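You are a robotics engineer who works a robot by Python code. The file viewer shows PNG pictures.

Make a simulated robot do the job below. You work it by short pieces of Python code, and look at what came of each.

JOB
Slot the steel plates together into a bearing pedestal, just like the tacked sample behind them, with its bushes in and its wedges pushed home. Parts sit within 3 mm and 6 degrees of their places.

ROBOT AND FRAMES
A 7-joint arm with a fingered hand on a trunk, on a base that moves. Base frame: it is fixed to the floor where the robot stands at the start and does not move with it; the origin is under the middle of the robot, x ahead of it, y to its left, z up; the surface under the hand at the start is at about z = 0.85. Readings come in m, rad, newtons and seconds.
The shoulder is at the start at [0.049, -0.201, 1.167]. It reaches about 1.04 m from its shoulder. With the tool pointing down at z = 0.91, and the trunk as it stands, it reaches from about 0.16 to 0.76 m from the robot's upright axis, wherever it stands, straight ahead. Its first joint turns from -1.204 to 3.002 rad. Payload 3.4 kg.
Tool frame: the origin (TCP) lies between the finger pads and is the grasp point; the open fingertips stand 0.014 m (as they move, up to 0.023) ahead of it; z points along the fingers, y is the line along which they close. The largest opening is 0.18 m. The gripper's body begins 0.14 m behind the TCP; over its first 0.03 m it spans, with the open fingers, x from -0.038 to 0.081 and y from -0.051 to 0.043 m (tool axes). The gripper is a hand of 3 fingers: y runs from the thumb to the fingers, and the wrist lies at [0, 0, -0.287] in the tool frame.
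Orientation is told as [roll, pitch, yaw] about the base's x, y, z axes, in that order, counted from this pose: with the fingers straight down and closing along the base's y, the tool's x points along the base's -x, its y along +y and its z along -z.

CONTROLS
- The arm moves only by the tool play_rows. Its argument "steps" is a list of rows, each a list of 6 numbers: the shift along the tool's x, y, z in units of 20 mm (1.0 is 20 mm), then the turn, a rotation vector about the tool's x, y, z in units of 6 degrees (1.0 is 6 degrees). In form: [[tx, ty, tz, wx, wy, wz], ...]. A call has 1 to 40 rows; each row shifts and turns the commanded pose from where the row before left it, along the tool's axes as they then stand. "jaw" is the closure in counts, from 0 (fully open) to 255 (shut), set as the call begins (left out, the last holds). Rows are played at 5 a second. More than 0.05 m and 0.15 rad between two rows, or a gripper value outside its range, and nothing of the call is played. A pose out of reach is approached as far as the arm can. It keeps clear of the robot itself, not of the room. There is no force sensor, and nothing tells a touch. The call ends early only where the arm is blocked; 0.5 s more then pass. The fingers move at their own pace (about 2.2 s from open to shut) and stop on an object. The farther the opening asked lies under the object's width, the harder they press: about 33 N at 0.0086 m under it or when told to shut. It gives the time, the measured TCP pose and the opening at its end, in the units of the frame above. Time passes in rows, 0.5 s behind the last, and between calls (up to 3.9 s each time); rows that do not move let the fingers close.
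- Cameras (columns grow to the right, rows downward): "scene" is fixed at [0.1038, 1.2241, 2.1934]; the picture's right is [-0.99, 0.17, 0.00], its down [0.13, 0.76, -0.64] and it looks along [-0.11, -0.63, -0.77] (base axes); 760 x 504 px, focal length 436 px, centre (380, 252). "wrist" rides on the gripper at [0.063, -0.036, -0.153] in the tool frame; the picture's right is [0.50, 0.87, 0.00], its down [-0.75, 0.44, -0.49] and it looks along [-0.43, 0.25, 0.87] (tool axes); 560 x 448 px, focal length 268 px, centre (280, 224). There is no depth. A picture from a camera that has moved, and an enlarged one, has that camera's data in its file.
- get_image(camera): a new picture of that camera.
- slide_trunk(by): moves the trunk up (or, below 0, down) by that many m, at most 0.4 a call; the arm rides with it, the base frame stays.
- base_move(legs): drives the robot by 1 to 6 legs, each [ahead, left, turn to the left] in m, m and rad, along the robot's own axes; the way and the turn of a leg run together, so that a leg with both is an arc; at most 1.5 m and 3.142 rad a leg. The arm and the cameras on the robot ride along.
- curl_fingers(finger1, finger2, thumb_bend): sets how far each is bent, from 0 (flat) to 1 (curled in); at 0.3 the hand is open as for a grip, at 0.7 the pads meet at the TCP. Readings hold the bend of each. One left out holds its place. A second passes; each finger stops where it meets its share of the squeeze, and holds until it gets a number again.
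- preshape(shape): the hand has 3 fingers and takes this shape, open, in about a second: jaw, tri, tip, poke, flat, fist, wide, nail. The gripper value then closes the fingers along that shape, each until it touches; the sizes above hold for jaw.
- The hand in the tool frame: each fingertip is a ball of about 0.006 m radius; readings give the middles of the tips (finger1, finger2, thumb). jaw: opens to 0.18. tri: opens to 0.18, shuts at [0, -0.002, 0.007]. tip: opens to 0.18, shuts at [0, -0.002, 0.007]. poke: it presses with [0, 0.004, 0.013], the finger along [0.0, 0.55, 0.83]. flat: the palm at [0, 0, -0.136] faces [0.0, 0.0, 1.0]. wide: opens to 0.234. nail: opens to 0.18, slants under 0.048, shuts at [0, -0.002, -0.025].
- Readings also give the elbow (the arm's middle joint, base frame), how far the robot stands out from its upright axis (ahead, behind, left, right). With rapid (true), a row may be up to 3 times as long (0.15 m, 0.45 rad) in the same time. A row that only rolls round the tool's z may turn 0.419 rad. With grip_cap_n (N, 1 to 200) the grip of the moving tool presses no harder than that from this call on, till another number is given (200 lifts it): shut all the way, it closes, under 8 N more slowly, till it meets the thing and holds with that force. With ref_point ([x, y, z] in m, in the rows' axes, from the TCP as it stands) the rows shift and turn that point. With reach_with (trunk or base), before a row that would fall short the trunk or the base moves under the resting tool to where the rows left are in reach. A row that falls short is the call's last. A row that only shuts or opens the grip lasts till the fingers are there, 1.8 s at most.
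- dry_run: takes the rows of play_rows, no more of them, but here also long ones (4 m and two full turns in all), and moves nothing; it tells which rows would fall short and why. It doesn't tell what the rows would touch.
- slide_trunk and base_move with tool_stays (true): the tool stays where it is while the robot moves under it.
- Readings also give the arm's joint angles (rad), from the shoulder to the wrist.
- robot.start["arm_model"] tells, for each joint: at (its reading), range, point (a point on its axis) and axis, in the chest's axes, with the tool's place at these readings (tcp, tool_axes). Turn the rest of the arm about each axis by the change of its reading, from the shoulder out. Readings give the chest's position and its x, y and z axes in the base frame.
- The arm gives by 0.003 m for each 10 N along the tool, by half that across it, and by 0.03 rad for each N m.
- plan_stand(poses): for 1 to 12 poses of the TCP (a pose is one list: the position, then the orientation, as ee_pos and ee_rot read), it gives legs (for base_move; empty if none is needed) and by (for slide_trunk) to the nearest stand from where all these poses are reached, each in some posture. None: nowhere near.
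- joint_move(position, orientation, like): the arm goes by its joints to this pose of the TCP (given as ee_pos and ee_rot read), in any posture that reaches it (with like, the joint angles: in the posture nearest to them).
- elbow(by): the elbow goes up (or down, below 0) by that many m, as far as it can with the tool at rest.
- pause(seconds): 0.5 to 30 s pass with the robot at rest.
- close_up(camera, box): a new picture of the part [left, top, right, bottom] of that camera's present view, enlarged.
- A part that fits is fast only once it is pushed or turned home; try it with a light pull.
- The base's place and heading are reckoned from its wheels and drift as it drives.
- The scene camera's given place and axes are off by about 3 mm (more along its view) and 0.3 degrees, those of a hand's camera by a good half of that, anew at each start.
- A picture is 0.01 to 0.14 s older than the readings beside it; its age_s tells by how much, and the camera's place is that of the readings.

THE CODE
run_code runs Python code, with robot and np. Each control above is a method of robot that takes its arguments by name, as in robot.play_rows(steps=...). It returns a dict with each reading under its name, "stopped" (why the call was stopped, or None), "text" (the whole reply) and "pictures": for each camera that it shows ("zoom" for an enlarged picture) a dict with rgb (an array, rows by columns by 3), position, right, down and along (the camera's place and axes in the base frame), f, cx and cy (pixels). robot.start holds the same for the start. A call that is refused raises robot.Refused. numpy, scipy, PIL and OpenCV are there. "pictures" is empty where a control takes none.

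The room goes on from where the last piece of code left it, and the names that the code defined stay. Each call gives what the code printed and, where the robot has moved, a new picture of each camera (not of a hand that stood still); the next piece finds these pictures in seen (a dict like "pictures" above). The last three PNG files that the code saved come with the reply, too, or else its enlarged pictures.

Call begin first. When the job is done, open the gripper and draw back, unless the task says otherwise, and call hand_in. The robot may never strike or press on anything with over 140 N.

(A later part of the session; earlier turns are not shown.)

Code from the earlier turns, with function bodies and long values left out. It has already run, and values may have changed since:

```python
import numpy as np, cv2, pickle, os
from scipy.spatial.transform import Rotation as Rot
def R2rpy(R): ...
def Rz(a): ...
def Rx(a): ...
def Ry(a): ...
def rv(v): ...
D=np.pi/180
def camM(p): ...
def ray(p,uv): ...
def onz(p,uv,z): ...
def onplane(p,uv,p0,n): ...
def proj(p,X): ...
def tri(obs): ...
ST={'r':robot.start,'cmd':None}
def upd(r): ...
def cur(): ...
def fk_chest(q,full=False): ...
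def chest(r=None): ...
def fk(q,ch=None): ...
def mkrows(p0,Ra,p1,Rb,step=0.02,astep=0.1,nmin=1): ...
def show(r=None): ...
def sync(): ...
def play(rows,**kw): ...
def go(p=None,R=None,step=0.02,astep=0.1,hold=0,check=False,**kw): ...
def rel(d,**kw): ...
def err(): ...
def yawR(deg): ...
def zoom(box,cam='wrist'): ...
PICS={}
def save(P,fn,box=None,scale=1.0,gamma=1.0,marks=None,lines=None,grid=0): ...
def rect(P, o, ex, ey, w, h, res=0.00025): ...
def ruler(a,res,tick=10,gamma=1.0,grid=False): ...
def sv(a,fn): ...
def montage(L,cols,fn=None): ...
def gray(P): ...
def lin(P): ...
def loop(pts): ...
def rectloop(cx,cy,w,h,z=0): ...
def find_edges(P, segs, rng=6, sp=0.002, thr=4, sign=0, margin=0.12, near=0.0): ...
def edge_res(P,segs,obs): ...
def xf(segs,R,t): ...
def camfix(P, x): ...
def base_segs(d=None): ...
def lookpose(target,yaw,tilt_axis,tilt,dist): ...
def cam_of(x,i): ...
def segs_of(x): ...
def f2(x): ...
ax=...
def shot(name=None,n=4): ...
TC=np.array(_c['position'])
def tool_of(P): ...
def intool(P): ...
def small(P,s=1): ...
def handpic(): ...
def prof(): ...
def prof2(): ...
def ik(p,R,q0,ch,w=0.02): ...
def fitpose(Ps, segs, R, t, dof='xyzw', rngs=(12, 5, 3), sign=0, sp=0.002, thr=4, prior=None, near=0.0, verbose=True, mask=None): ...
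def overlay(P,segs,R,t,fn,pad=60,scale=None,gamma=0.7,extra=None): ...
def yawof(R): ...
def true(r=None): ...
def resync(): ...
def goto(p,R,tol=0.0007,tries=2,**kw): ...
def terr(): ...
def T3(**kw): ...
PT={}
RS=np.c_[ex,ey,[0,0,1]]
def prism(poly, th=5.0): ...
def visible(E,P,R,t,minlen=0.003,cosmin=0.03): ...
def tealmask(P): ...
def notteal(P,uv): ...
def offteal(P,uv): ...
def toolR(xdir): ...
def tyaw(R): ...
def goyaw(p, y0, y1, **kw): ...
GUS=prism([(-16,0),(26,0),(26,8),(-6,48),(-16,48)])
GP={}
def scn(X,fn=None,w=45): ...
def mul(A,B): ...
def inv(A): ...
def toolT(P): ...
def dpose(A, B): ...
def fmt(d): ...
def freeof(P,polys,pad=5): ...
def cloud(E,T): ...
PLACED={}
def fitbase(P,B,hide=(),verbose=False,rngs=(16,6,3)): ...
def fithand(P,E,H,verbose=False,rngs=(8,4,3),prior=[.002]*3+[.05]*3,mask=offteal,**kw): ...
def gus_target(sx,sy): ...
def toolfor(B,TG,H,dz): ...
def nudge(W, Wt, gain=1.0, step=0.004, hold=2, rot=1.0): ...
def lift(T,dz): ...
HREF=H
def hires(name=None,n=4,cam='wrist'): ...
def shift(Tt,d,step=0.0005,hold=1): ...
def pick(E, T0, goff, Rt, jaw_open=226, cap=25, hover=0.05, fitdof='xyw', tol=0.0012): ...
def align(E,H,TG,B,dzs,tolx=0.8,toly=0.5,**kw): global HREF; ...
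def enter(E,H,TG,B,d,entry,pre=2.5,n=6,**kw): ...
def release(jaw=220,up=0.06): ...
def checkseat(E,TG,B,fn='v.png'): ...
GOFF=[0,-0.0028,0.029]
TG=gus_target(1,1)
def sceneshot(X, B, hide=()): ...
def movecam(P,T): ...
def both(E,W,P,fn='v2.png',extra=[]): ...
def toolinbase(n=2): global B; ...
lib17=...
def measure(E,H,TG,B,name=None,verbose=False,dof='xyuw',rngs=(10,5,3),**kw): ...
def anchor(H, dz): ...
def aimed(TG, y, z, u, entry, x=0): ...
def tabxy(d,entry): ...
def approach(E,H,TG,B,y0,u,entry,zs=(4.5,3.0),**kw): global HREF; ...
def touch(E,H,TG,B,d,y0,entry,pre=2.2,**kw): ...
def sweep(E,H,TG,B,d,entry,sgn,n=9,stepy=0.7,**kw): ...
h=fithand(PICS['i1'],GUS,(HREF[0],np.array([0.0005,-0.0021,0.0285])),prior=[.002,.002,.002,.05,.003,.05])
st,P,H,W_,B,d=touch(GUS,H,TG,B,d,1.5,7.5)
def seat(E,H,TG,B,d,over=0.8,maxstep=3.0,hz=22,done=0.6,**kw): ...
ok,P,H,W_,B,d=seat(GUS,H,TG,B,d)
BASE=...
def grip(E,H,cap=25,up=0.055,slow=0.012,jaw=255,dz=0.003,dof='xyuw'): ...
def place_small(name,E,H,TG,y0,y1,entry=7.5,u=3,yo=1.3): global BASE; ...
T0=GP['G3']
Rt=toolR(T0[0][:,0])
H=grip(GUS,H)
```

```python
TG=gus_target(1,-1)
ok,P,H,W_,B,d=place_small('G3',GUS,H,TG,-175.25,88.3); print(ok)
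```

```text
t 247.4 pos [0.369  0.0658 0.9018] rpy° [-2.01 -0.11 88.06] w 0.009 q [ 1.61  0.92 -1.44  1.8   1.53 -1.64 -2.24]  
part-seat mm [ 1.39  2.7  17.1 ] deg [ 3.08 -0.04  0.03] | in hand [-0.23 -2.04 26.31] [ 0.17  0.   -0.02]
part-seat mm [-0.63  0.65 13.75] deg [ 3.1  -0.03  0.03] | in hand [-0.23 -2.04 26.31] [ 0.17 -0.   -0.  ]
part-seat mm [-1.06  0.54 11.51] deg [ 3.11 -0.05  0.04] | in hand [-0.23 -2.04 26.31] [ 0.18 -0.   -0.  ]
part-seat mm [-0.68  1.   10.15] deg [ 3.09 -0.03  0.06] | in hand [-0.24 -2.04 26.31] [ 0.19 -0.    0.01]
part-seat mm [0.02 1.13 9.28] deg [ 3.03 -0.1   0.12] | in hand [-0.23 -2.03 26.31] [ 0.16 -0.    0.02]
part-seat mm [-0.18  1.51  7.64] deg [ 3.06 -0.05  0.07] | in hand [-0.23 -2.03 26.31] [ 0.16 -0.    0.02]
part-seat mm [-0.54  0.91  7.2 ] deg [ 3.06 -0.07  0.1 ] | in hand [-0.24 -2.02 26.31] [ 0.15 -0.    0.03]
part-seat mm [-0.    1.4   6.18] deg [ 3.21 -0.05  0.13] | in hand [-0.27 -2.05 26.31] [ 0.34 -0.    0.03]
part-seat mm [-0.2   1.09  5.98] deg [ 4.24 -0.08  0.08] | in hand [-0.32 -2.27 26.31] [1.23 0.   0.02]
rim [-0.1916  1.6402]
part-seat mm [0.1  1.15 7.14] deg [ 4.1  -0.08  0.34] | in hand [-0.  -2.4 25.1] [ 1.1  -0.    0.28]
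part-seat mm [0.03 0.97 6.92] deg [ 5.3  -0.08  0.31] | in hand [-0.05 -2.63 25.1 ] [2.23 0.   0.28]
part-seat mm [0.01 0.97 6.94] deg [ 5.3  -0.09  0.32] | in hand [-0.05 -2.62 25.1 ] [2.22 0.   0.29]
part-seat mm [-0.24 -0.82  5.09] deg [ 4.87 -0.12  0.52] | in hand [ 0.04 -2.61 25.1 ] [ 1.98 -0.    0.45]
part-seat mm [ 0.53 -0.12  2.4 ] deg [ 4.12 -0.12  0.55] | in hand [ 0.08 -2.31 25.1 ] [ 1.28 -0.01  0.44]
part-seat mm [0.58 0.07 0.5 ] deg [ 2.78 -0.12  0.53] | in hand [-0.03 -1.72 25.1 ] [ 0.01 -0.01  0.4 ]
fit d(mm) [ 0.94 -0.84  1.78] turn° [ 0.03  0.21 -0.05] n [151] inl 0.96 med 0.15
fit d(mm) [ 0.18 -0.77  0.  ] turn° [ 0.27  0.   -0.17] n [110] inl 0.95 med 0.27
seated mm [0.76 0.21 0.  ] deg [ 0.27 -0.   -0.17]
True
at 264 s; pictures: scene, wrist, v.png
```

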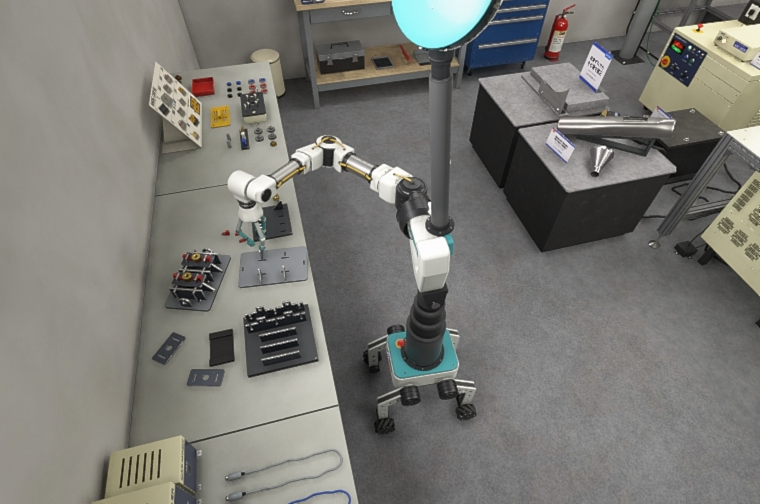

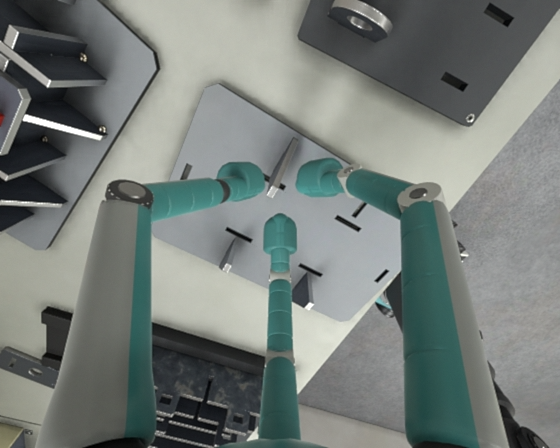

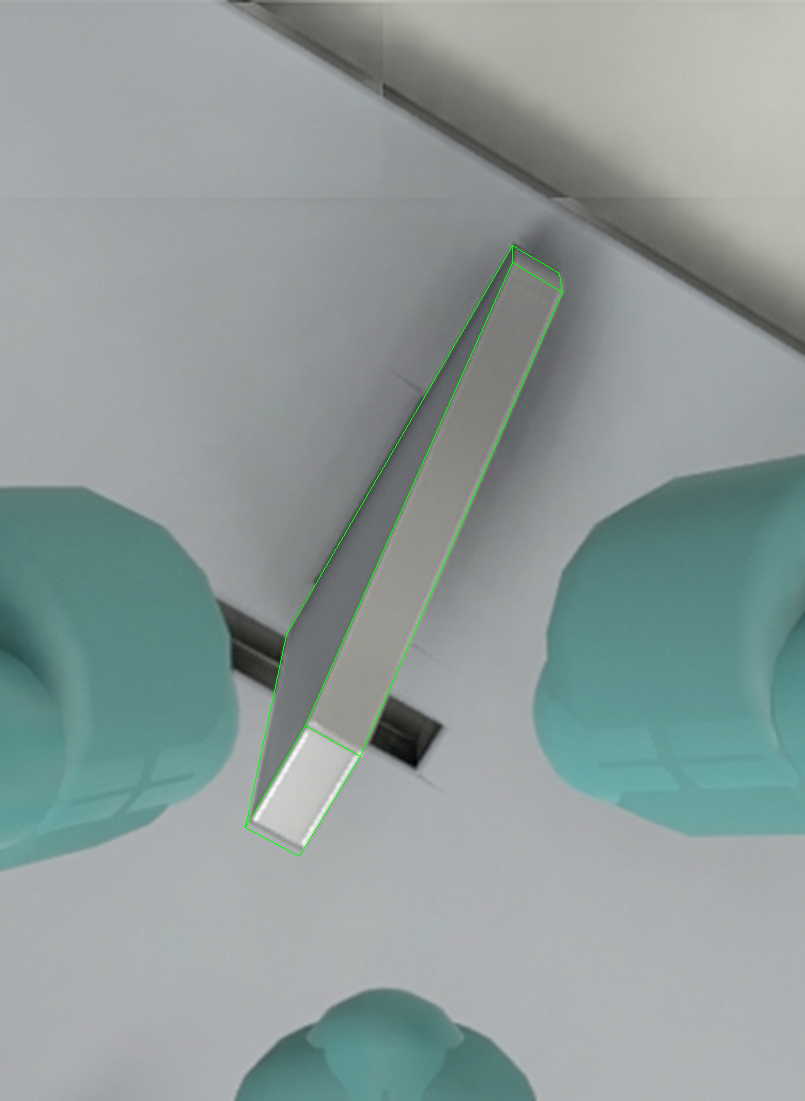

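```python
rel([0,0,0.025])
T0=GP['G4']; Rt=toolR(T0[0][:,0])
goyaw(T0[1]+[0,0,0.11],88.3,-175.25)
H=pick(GUS,T0,GOFF,Rt)
H=grip(GUS,H)
TG=gus_target(-1,-1)
ok,P,H,W_,B,d=place_small('G4',GUS,H,TG,-175.25,88.3); print(ok)
```

```text
fit d(mm) [-1.44  2.19  0.  ] turn° [ 0.    0.   -0.07] n [92] inl 0.74 med 0.50
in tool, off by [0.2 0.1 0.6]
tips [[0.0028, 0.0044, 0.0062], [-0.0029, 0.0037, 0.0061], [0.0001, -0.0087, 0.0061]] 0.0061
fit d(mm) [0.32 0.01 0.  ] turn° [1.72 0.   0.59] n [77] inl 0.99 med 0.08
fit d(mm) [ 0.04 -0.02 -0.1 ] turn° [-0.01 -0.    0.02] n [77] inl 0.99 med 0.08
in hand [ 0.0005 -0.0027  0.0266] free [ 0.0006 -0.0027  0.0265]
t 290.3 pos [0.2809 0.0709 0.9045] rpy° [-1.38  0.34 88.01] w 0.0059 q [ 1.58  1.08 -1.4   2.12  1.56 -1.67 -2.08]  
part-seat mm [ 0.5   3.14 20.23] deg [ 3.49 -0.07  0.27] | in hand [ 0.62 -2.81 26.64] [ 0.53 -0.   -0.05]
part-seat mm [ 0.62  0.44 12.98] deg [2.87 0.07 0.29] | in hand [ 0.62 -2.8  26.64] [ 0.5  -0.   -0.01]
part-seat mm [ 0.53  0.66 11.75] deg [2.94 0.07 0.26] | in hand [ 0.62 -2.8  26.64] [ 0.51 -0.   -0.01]
part-seat mm [ 0.12 -0.16  9.94] deg [2.97 0.03 0.25] | in hand [ 0.62 -2.8  26.64] [ 0.53 -0.   -0.01]
part-seat mm [0.28 0.22 8.38] deg [2.85 0.01 0.31] | in hand [ 0.62 -2.79 26.64] [ 0.46 -0.    0.02]
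part-seat mm [1.16 1.16 7.69] deg [2.88 0.07 0.3 ] | in hand [ 0.62 -2.78 26.64] [ 0.47 -0.    0.02]
part-seat mm [0.01 0.53 5.94] deg [2.8  0.11 0.28] | in hand [ 0.62 -2.74 26.64] [ 0.37 -0.   -0.  ]
part-seat mm [-0.23  0.38  5.65] deg [2.51 0.07 0.27] | in hand [ 0.6  -2.61 26.64] [ 0.12 -0.   -0.03]
part-seat mm [-0.33  0.12  5.09] deg [2.03 0.06 0.31] | in hand [ 0.59 -2.39 26.64] [-0.31 -0.    0.  ]
part-seat mm [-0.31  0.06  3.12] deg [0.96 0.05 0.16] | in hand [ 0.63 -1.94 26.64] [-1.3  -0.   -0.14]
in [-0.3186  0.1825]
part-seat mm [-0.51 -0.1  -0.89] deg [1.55 0.09 0.23] | in hand [ 0.63 -2.12 26.64] [-0.81 -0.   -0.05]
fit d(mm) [-0.1  -0.02  0.07] turn° [ 0.   -0.1  -0.03] n [107] inl 0.97 med 0.15
fit d(mm) [0.49 0.05 0.  ] turn° [-0.06  0.    0.1 ] n [111] inl 0.97 med 0.24
seated mm [-0.07  0.48 -0.  ] deg [-0.06  0.    0.1 ]
True
at 304 s; pictures: scene, wrist, v.png
```

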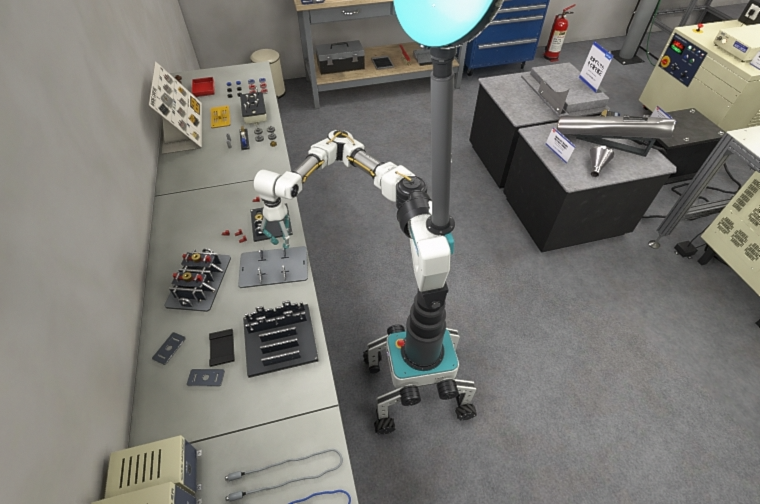

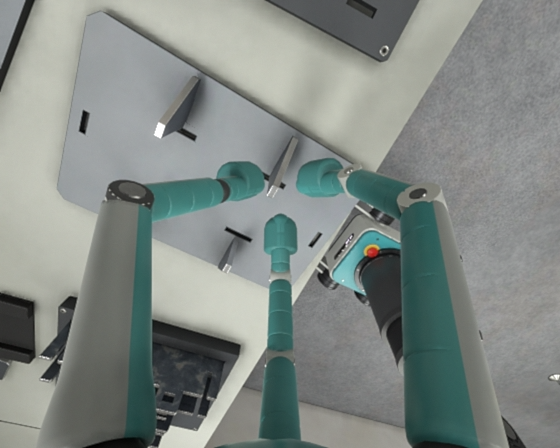

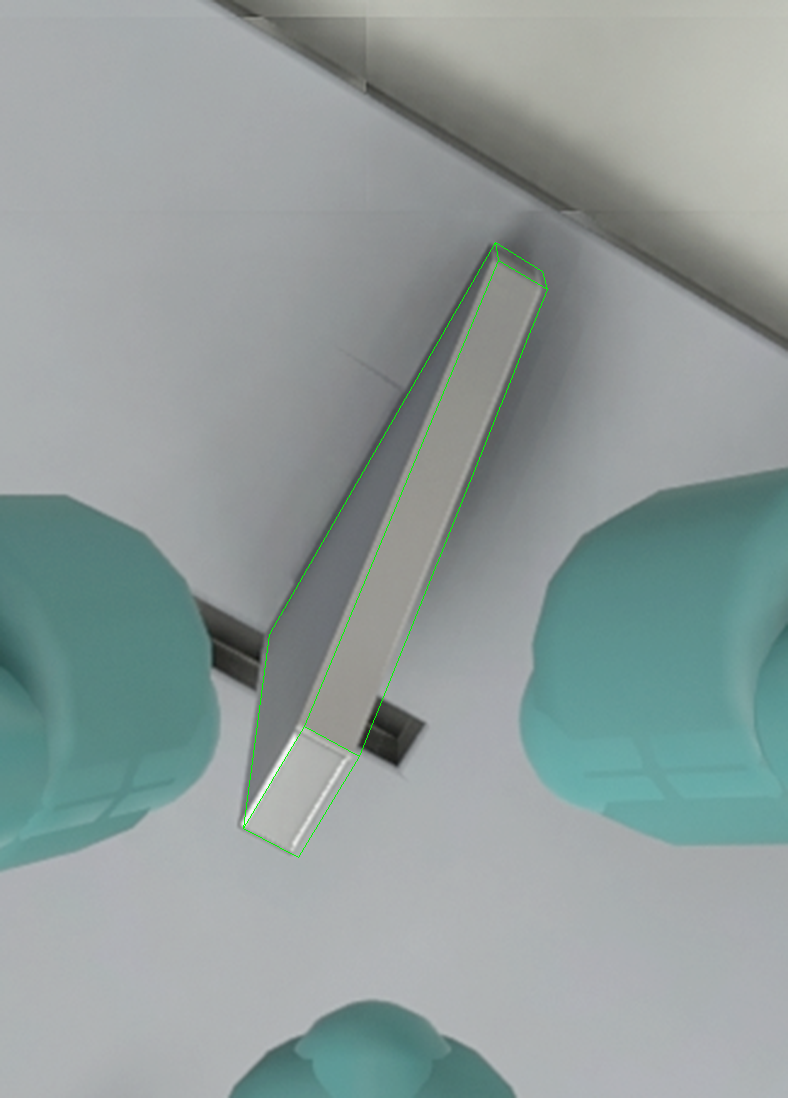

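```python
LUG=prism([(-20,0),(20,0)]+[(20*np.cos(a),26+20*np.sin(a)) for a in np.linspace(0,np.pi,13)])
LP={}
for k,y in (('L1',0),('L2',-0.0453)):
    t=PT['G1']+RS@[0.1014,y,-0.048]; LP[k]=(RS.copy(),t)
for n in('g1','g2','g3'):
    P=PICS[n]; fitpose(P,[s for k in LP for s in xf(visible(LUG,P,*LP[k]),*LP[k])],np.eye(3),np.zeros(3),'xy',rngs=(8,4,3),mask=offteal)
overlay(PICS['g3'],visible(LUG,PICS['g3'],*LP['L2']),*LP['L2'],'v2.png',pad=30,scale=4)
rel([0,0,0.025])
T0=LP['L1']; Rt=toolR(T0[0][:,0])
goyaw(T0[1]+[0,0,0.11],88.3,-175.25)
LOFF=[0,-0.0025,0.0195]
H=pick(LUG,T0,LOFF,Rt,hover=0.055)
P=PICS['p2']; T=intool(P); overlay(T,visible(LUG,T,*H),*H,'v.png',pad=70); scn(T0[1],'v3.png',30);
```

```text
fit d(mm) [-0.71 -0.06  0.  ] turn° [0. 0. 0.] n [201] inl 0.80 med 0.44
fit d(mm) [0.91 0.19 0.  ] turn° [0. 0. 0.] n [174] inl 0.97 med 0.27
fit d(mm) [0.31 0.22 0.  ] turn° [0. 0. 0.] n [186] inl 0.95 med 0.26
fit d(mm) [-0.69 -0.06  0.  ] turn° [0.   0.   0.01] n [86] inl 0.80 med 0.35
in tool, off by [-0.6  1.1 -1.3]
in tool, off by [-1.1  0.7  1.2]
at 317 s; pictures: scene, wrist, v2.png, v.png, v3.png
```

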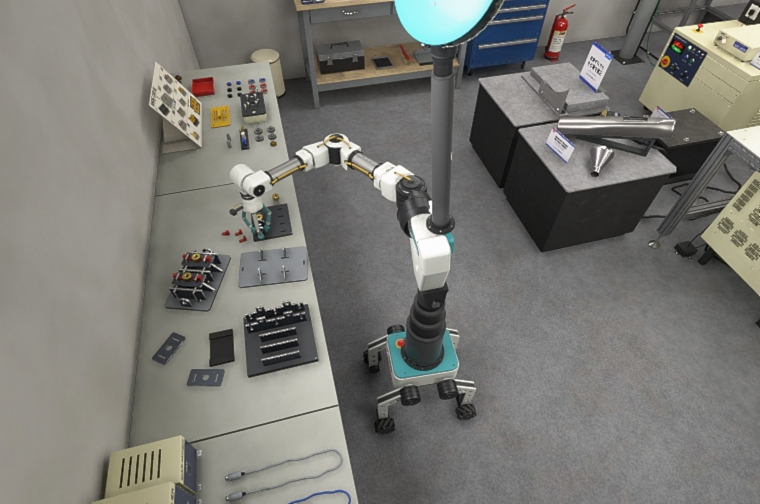

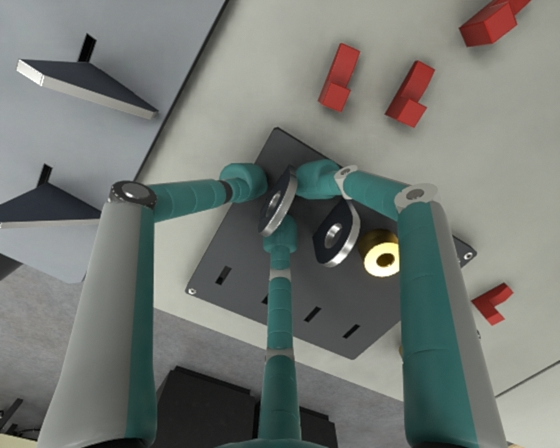

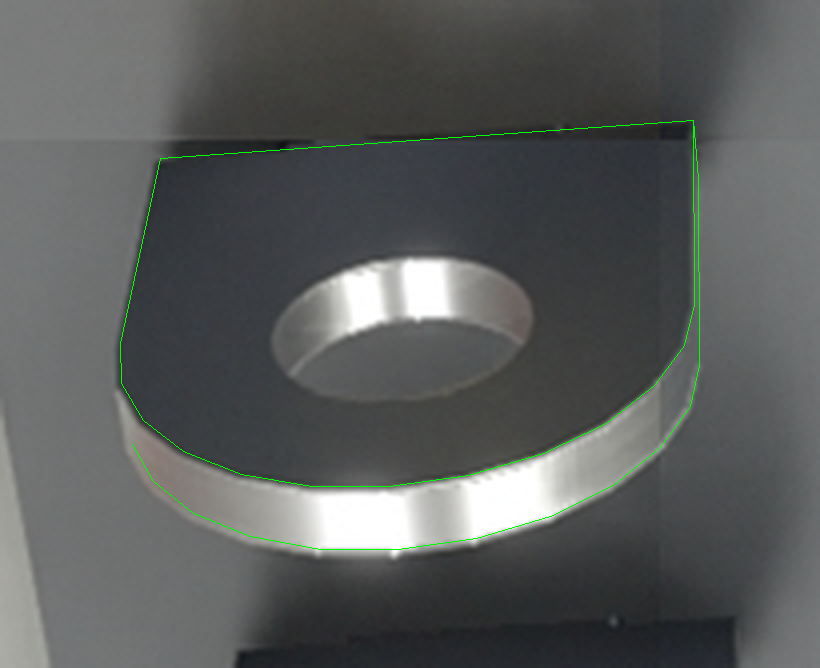

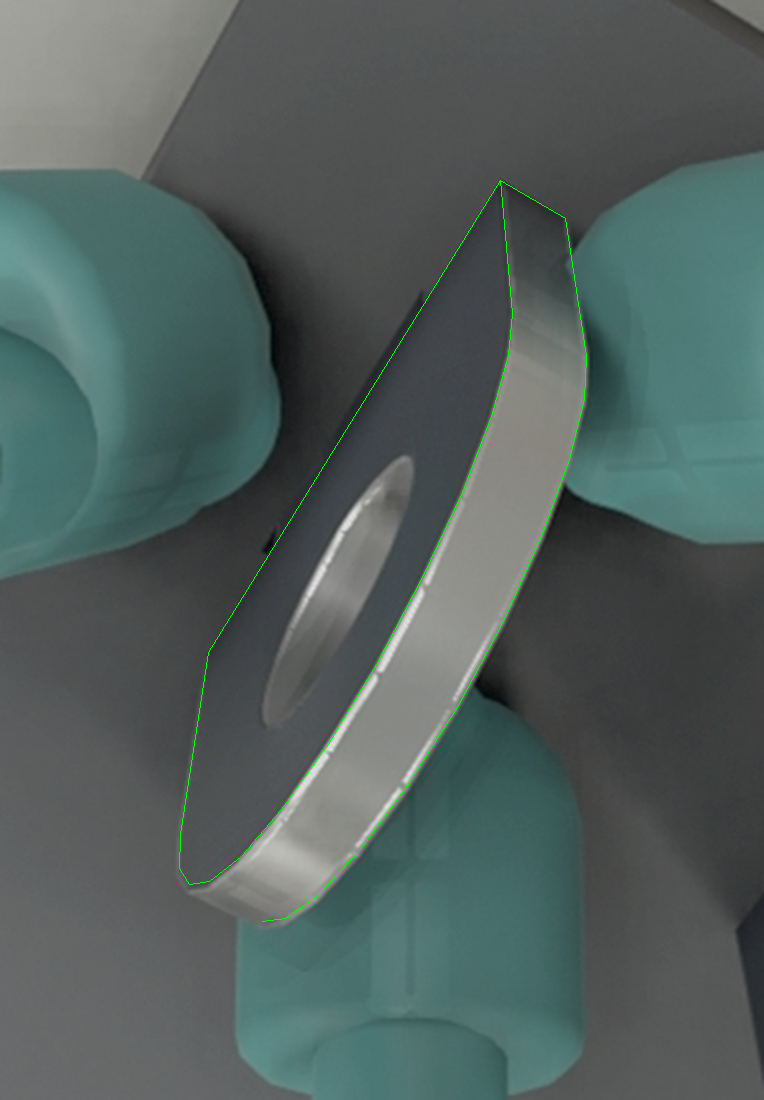

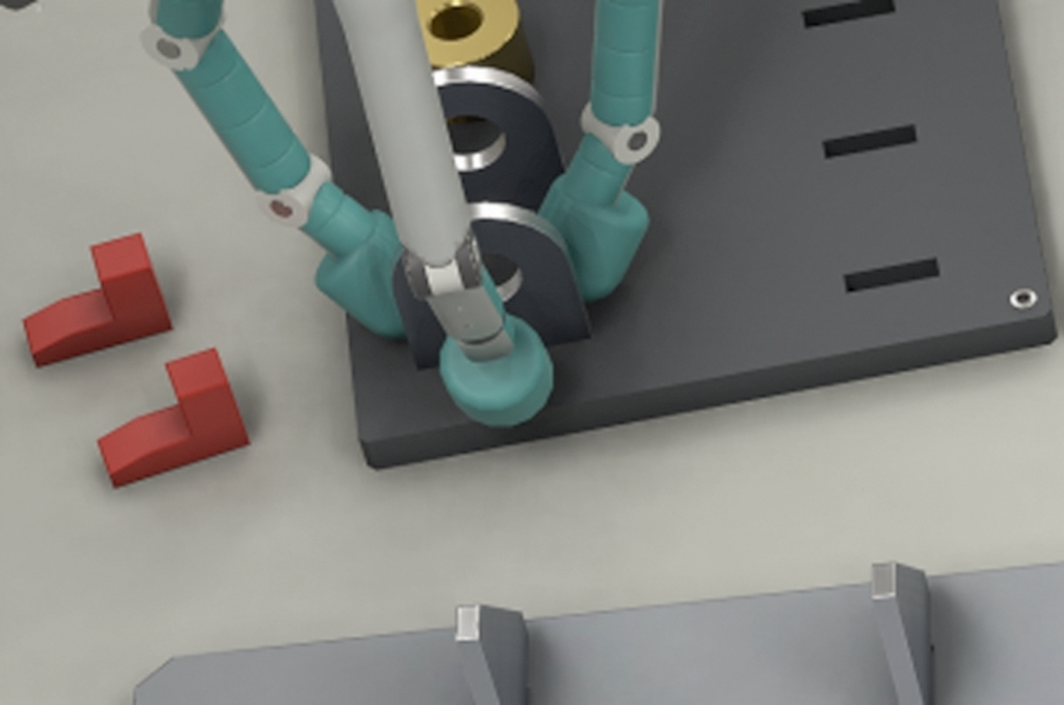

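```python
H=grip(LUG,H)
```

```text
tips [[0.0022, 0.0045, 0.0072], [-0.0043, 0.0035, 0.0068], [0.0005, -0.007, 0.0055]] 0.0051
fit d(mm) [-0.24 -0.13  0.  ] turn° [ 1.59  0.   -3.08] n [62] inl 0.98 med 0.14
fit d(mm) [ 0.16 -0.1  -0.35] turn° [0.02 0.03 0.09] n [62] inl 1.00 med 0.11
in hand [-0.0013 -0.002   0.0177] free [-0.0011 -0.0021  0.0174]
at 322 s; pictures: scene, wrist, v.png
```

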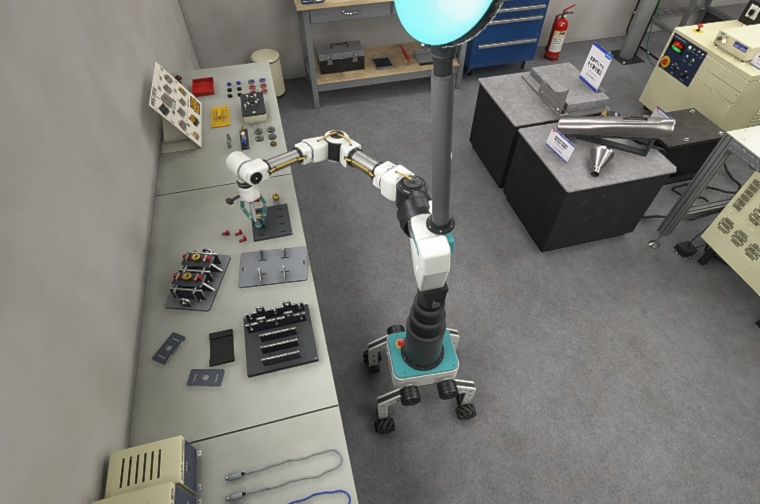

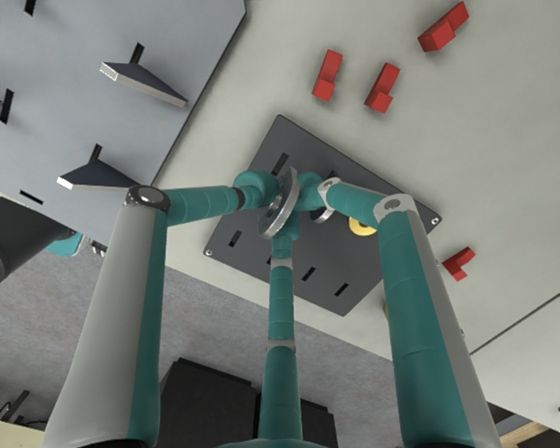

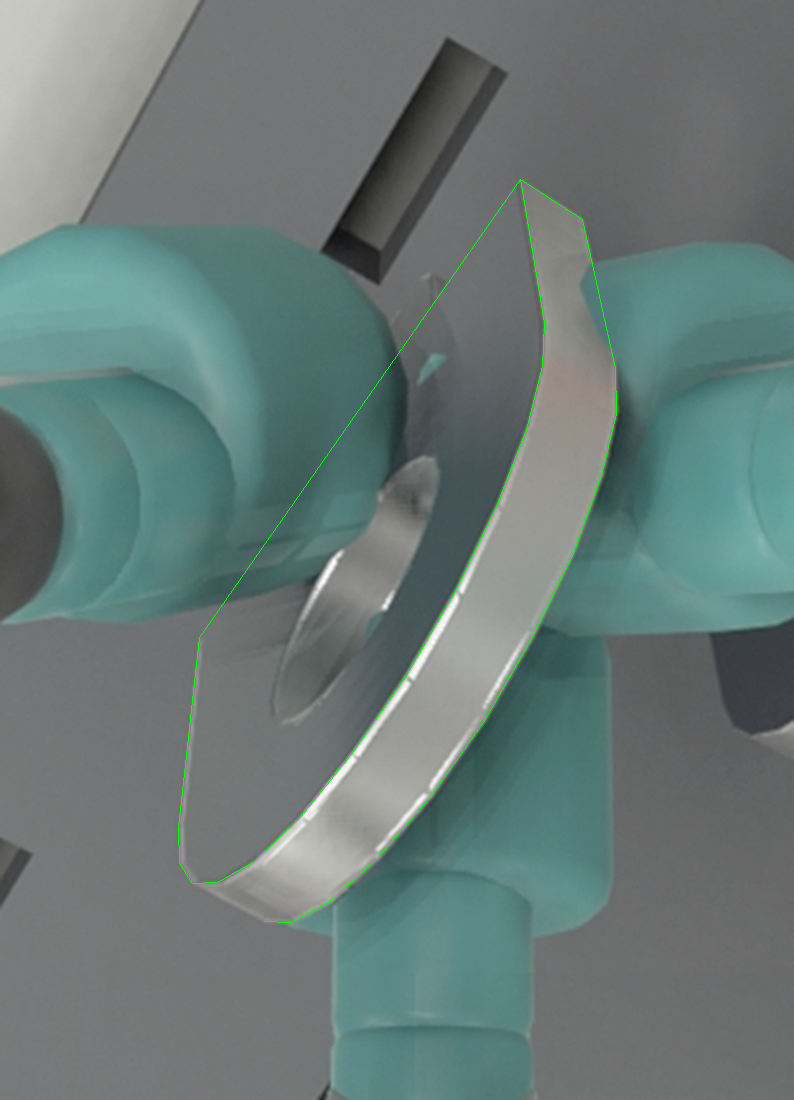

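```python
TG=(Rz(-np.pi/2),np.array([0.118,0,0]))
ok,P,H,W_,B,d=place_small('L1',LUG,H,TG,-175.25,88.3); print(ok)
```

```text
t 332.3 pos [0.4439 0.1163 0.894 ] rpy° [-1.83  0.29 91.67] w 0.0051 q [ 1.62  0.68 -1.46  1.5   1.5  -1.63 -2.36]  
part-seat mm [ 0.9   1.13 17.87] deg [ 3.41 -0.15 -0.1 ] | in hand [-1.12 -1.98 17.73] [0.27 0.   0.06]
part-seat mm [ 0.32  1.02 13.84] deg [ 2.83 -0.   -0.1 ] | in hand [-1.13 -1.98 17.73] [ 0.27 -0.    0.07]
part-seat mm [-0.15  1.03 12.57] deg [ 2.89 -0.1  -0.11] | in hand [-1.13 -1.99 17.73] [ 0.28 -0.    0.07]
part-seat mm [-0.47  1.28 10.81] deg [ 2.86 -0.02 -0.1 ] | in hand [-1.12 -1.98 17.73] [ 0.28 -0.    0.07]
part-seat mm [-0.56  0.72  9.74] deg [ 2.87  0.01 -0.08] | in hand [-1.13 -1.98 17.73] [0.28 0.   0.06]
part-seat mm [-0.66  1.11  7.84] deg [ 2.83 -0.   -0.11] | in hand [-1.14 -1.97 17.73] [0.26 0.   0.06]
part-seat mm [-1.1   0.48  7.13] deg [ 2.87 -0.04 -0.08] | in hand [-1.12 -1.98 17.73] [ 0.28 -0.    0.07]
part-seat mm [-0.19  0.67  6.39] deg [ 2.86 -0.03 -0.11] | in hand [-1.13 -1.97 17.73] [ 0.26 -0.    0.06]
part-seat mm [-0.47  0.21  5.49] deg [ 2.58 -0.06  0.01] | in hand [-1.14 -1.8  17.73] [-0.   -0.    0.18]
part-seat mm [-0.65 -0.19  1.99] deg [ 2.28 -0.01  0.19] | in hand [-1.25 -1.6  17.73] [-0.21 -0.    0.32]
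in [-0.6505  0.1043]
part-seat mm [-0.37  0.03  0.67] deg [1.77 0.   0.15] | in hand [-1.2  -1.35 17.73] [-0.72 -0.    0.34]
part-seat mm [-0.23  0.18 -0.31] deg [1.3  0.06 0.14] | in hand [-1.17 -1.12 17.73] [-1.23 -0.    0.35]
fit d(mm) [ 0.09 -0.06  0.15] turn° [-0.    0.01  0.  ] n [54] inl 1.00 med 0.19
fit d(mm) [0.3  0.07 0.  ] turn° [0.17 0.   0.3 ] n [91] inl 0.88 med 0.26
seated mm [-0.08  0.3  -0.  ] deg [ 0.17 -0.    0.3 ]
True
at 346 s; pictures: scene, wrist, v.png
```

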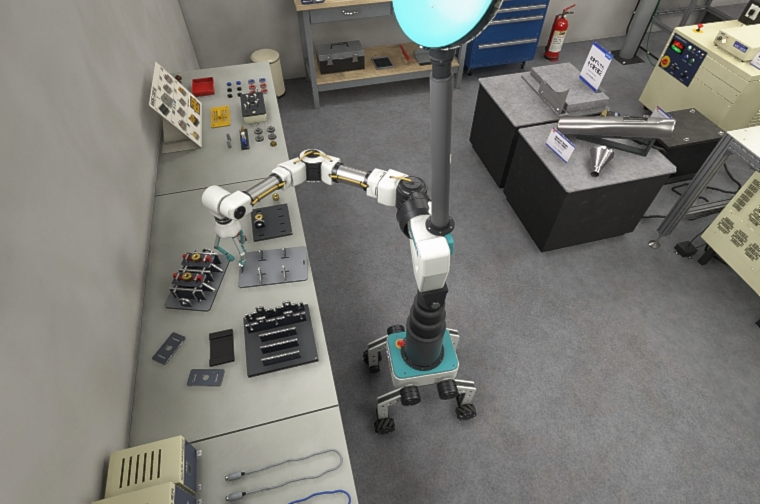

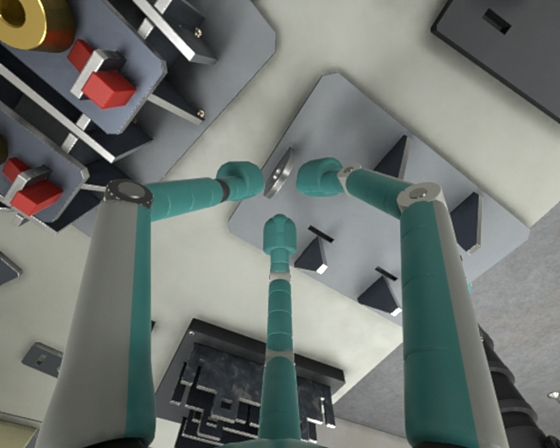

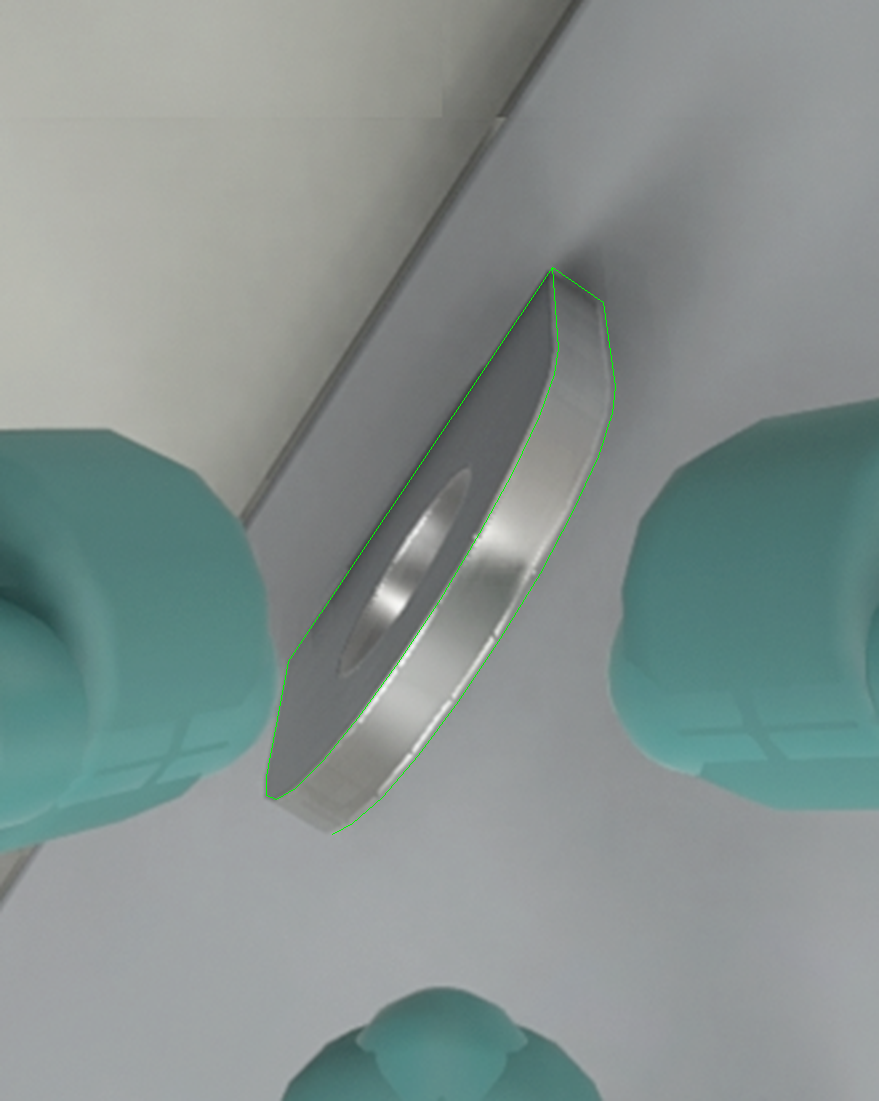

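```python
rel([0,0,0.03])
T0=LP['L2']; Rt=toolR(T0[0][:,0])
goyaw(T0[1]+[0,0,0.11],91.7,-175.25)
H=pick(LUG,T0,[0,-0.0025,0.0205],Rt,hover=0.055)
H=grip(LUG,H)
TG=(Rz(np.pi/2),np.array([-0.118,0,0]))
p,R=toolfor(BASE,aimed(TG,1.3,7.5,3,7.5),H,0.0); print(p, ik(p,R,np.array(ST['r']['joint angles']),chest()))
```

```text
fit d(mm) [-0.08 -0.53  0.  ] turn° [0.   0.   0.02] n [86] inl 0.82 med 0.33
in tool, off by [-1.5 -1.8  2.8]
in tool, off by [ 0.  -0.6 -3.2]
in tool, off by [0.  0.7 1.6]
tips [[0.0033, 0.0035, 0.0058], [-0.0038, 0.0041, 0.0059], [0.0002, -0.0071, 0.006]] 0.0054
fit d(mm) [0.35 0.24 0.  ] turn° [ 0.85  0.   -1.22] n [68] inl 1.00 med 0.21
fit d(mm) [-0.12  0.06  0.3 ] turn° [ 0.02  0.03 -0.05] n [67] inl 1.00 med 0.16
in hand [ 0.0004 -0.0016  0.0191] free [ 0.0003 -0.0015  0.0194]
[0.2125 0.1245 0.8839] (array([ 1.8067,  1.0638, -1.702 ,  2.2931,  1.6495, -1.5345,  1.2266]), np.float64(0.0001545766536138297), np.float64(0.22017879579933552))
at 365 s; pictures: scene, wrist, v.png
```

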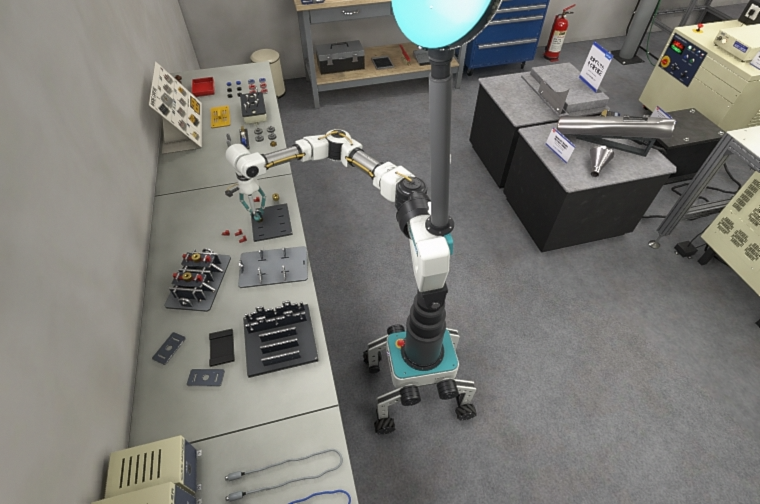

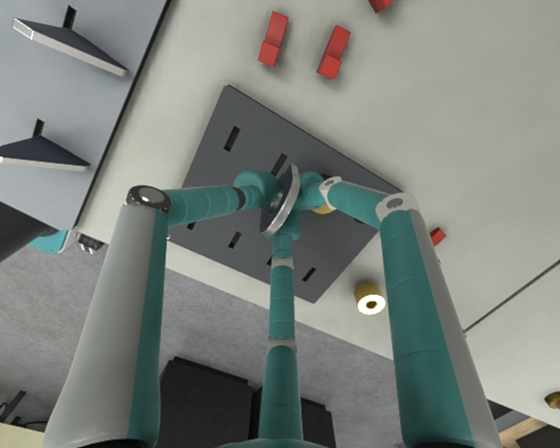

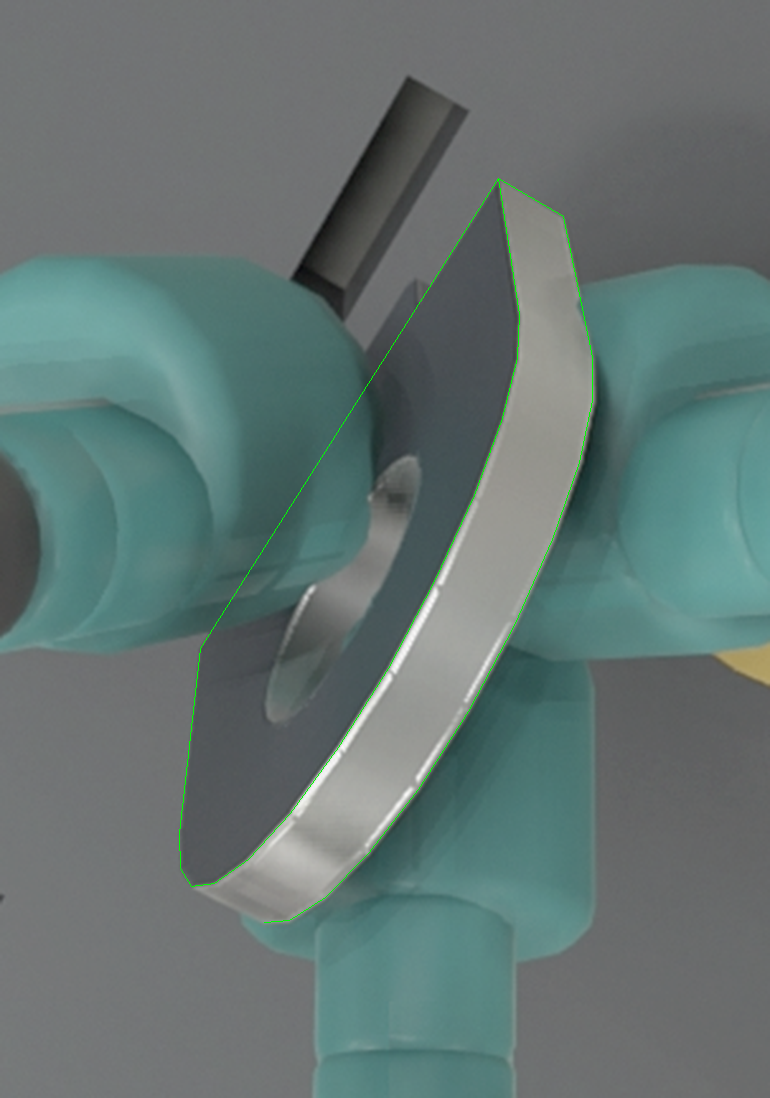

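```python
ok,P,H,W_,B,d=place_small('L2',LUG,H,TG,-175.25,-91.7); print(ok)
```

```text
t 371.1 pos [0.2153 0.1263 0.8935] rpy° [ -2.18   0.06 -90.58] w 0.0053 q [ 1.65  1.06 -1.47  2.3   1.65 -1.66  1.24]  
part-seat mm [ 1.2  -4.19 16.62] deg [ 3.16 -0.04 -0.13] | in hand [ 0.5  -1.51 19.13] [ 0.14 -0.   -0.16]
part-seat mm [ 0.55  1.28 14.46] deg [ 3.08  0.03 -0.11] | in hand [ 0.52 -1.52 19.13] [ 0.16 -0.   -0.16]
part-seat mm [-0.29  1.   11.97] deg [ 3.2   0.02 -0.09] | in hand [ 0.58 -1.57 19.13] [ 0.22 -0.   -0.11]
part-seat mm [-0.25  0.96 10.32] deg [ 3.18  0.05 -0.06] | in hand [ 0.6  -1.58 19.13] [ 0.24 -0.   -0.09]
part-seat mm [-0.08  0.76  8.81] deg [ 3.27  0.05 -0.11] | in hand [ 0.59 -1.6  19.13] [ 0.27 -0.   -0.12]
part-seat mm [0.1  0.63 7.45] deg [ 3.33  0.02 -0.12] | in hand [ 0.6  -1.59 19.13] [ 0.26 -0.   -0.11]
part-seat mm [-0.52  0.43  6.02] deg [3.08 0.04 0.22] | in hand [ 0.64 -1.51 19.13] [ 0.16 -0.    0.18]
part-seat mm [-0.98  0.35  5.94] deg [ 2.49 -0.07  0.54] | in hand [ 0.5  -1.06 19.13] [-0.43 -0.    0.49]
part-seat mm [-0.73  0.4   5.89] deg [ 2.42 -0.03  0.32] | in hand [ 0.51 -1.   19.13] [-0.46 -0.    0.32]
part-seat mm [-0.38  0.09  2.8 ] deg [ 2.23 -0.01  0.22] | in hand [ 0.5  -0.93 19.13] [-0.7  -0.    0.21]
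in [-0.3767  0.3769]
part-seat mm [-0.14  0.24  0.02] deg [2.27 0.   0.18] | in hand [ 0.59 -1.06 19.13] [-0.59 -0.    0.17]
fit d(mm) [-0.14  0.09  0.25] turn° [-0.   -0.01  0.01] n [51] inl 1.00 med 0.12
fit d(mm) [ 0.26 -0.34  0.  ] turn° [-0.55  0.    0.05] n [95] inl 0.91 med 0.30
seated mm [-0.34 -0.27  0.  ] deg [-0.55  0.    0.05]
True
at 384 s; pictures: scene, wrist, v.png
```

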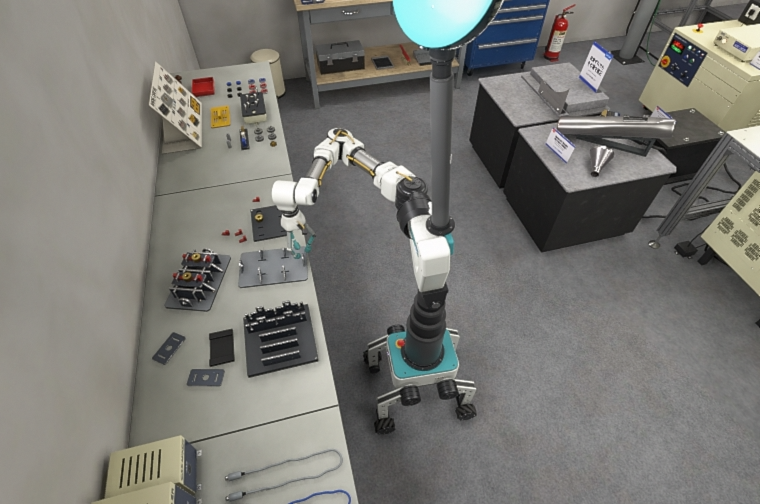

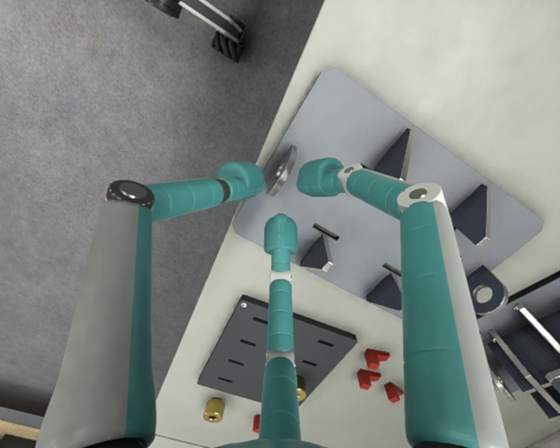

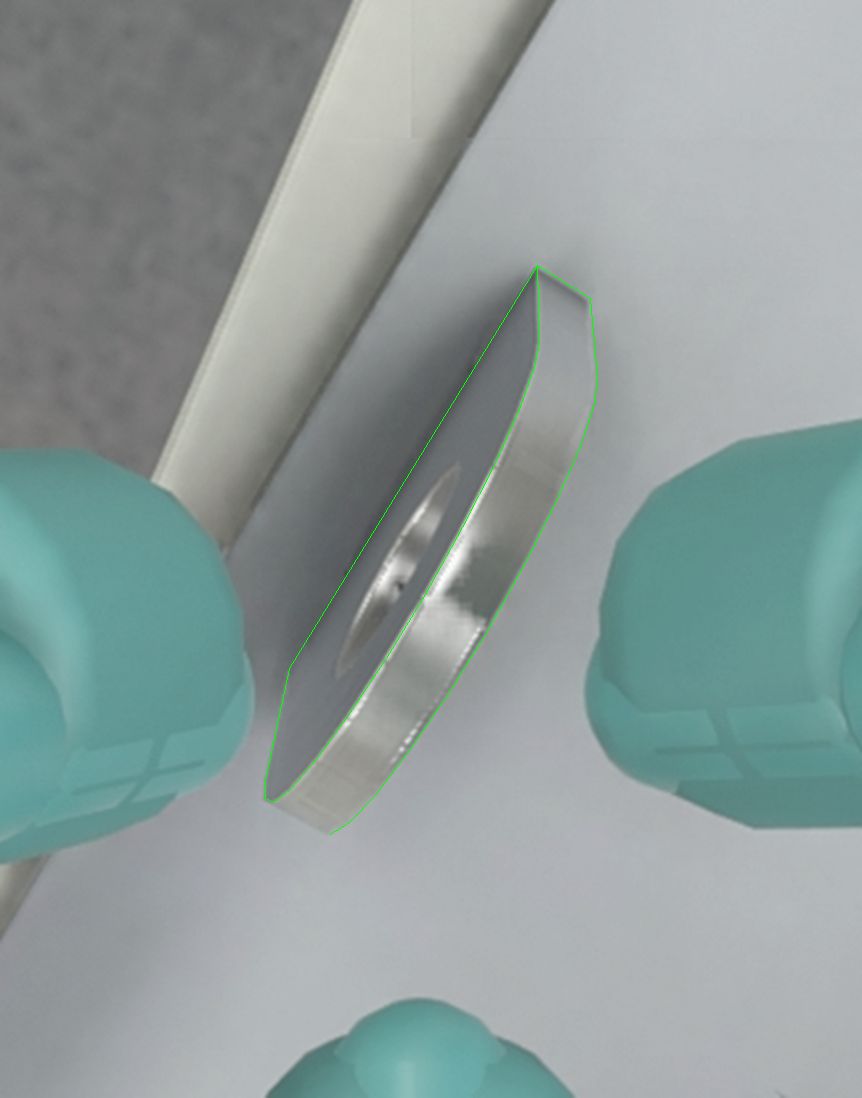

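```python
rel([0,0,0.03]); go([0.33,0.12,0.99],yawR(-100),jaw=0,hold=3,check=True)
P=shot('c1'); B=fitbase(P,BASE,verbose=True); BASE=B; print(B[1],yawof(B[0])); PICS['c1']['B']=B
go([0.33,0.12,0.99],yawR(-10),hold=3,check=True,astep=0.14)
P=shot('c2'); B=fitbase(P,BASE,verbose=True); PICS['c2']['B']=B
import matplotlib; matplotlib.use('Agg'); import matplotlib.pyplot as plt
fig,ax=plt.subplots(2,2,figsize=(12,8))
for n in ('c1','c2','b1','i5'):
    P=PICS[n]; B=P.get('B') or fitbase(P,BASE)
    for k,(o,dn,al) in enumerate([([.13,0,0],[1,0,0],[0,1,0]),([-.13,0,0],[-1,0,0],[0,1,0]),([0,.085,0],[0,1,0],[1,0,0]),([0,-.085,0],[0,-1,0],[1,0,0])]):
        a=rect(P,B[1]+B[0]@(np.array(o)+np.array(al)*(0.05 if k<2 else 0)),B[0]@dn,B[0]@al,0.006,0.012,0.00005).mean((0,2))
        ax.flat[k].plot((np.arange(len(a))+.5)*.05-3,a,label=n); ax.flat[k].grid(True); ax.flat[k].set_title(str(o))
ax[0,0].legend(); plt.savefig('v.png',dpi=90)
save(PICS['c1'],'v2.png',box=[500,100,1750,1100],scale=0.9)
```

```text
fit d(mm) [ 0.01 -0.1  -0.4 ] turn° [ 0.01  0.04 -0.  ] n [88] inl 1.00 med 0.10
[0.3265 0.1227 0.8571] -1.704163352072464
fit d(mm) [ 0.06  0.04 -0.41] turn° [0.   0.04 0.01] n [108] inl 1.00 med 0.08
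Traceback (most recent call last):
  File "code53", line 6, in <module>
    import matplotlib; matplotlib.use('Agg'); import matplotlib.pyplot as plt
    ^^^^^^^^^^^^^^^^^
ModuleNotFoundError: No module named 'matplotlib'
at 390 s; pictures: scene, wrist, 2847_zoom.png, 2848_zoom.png, 2849_zoom.png
```

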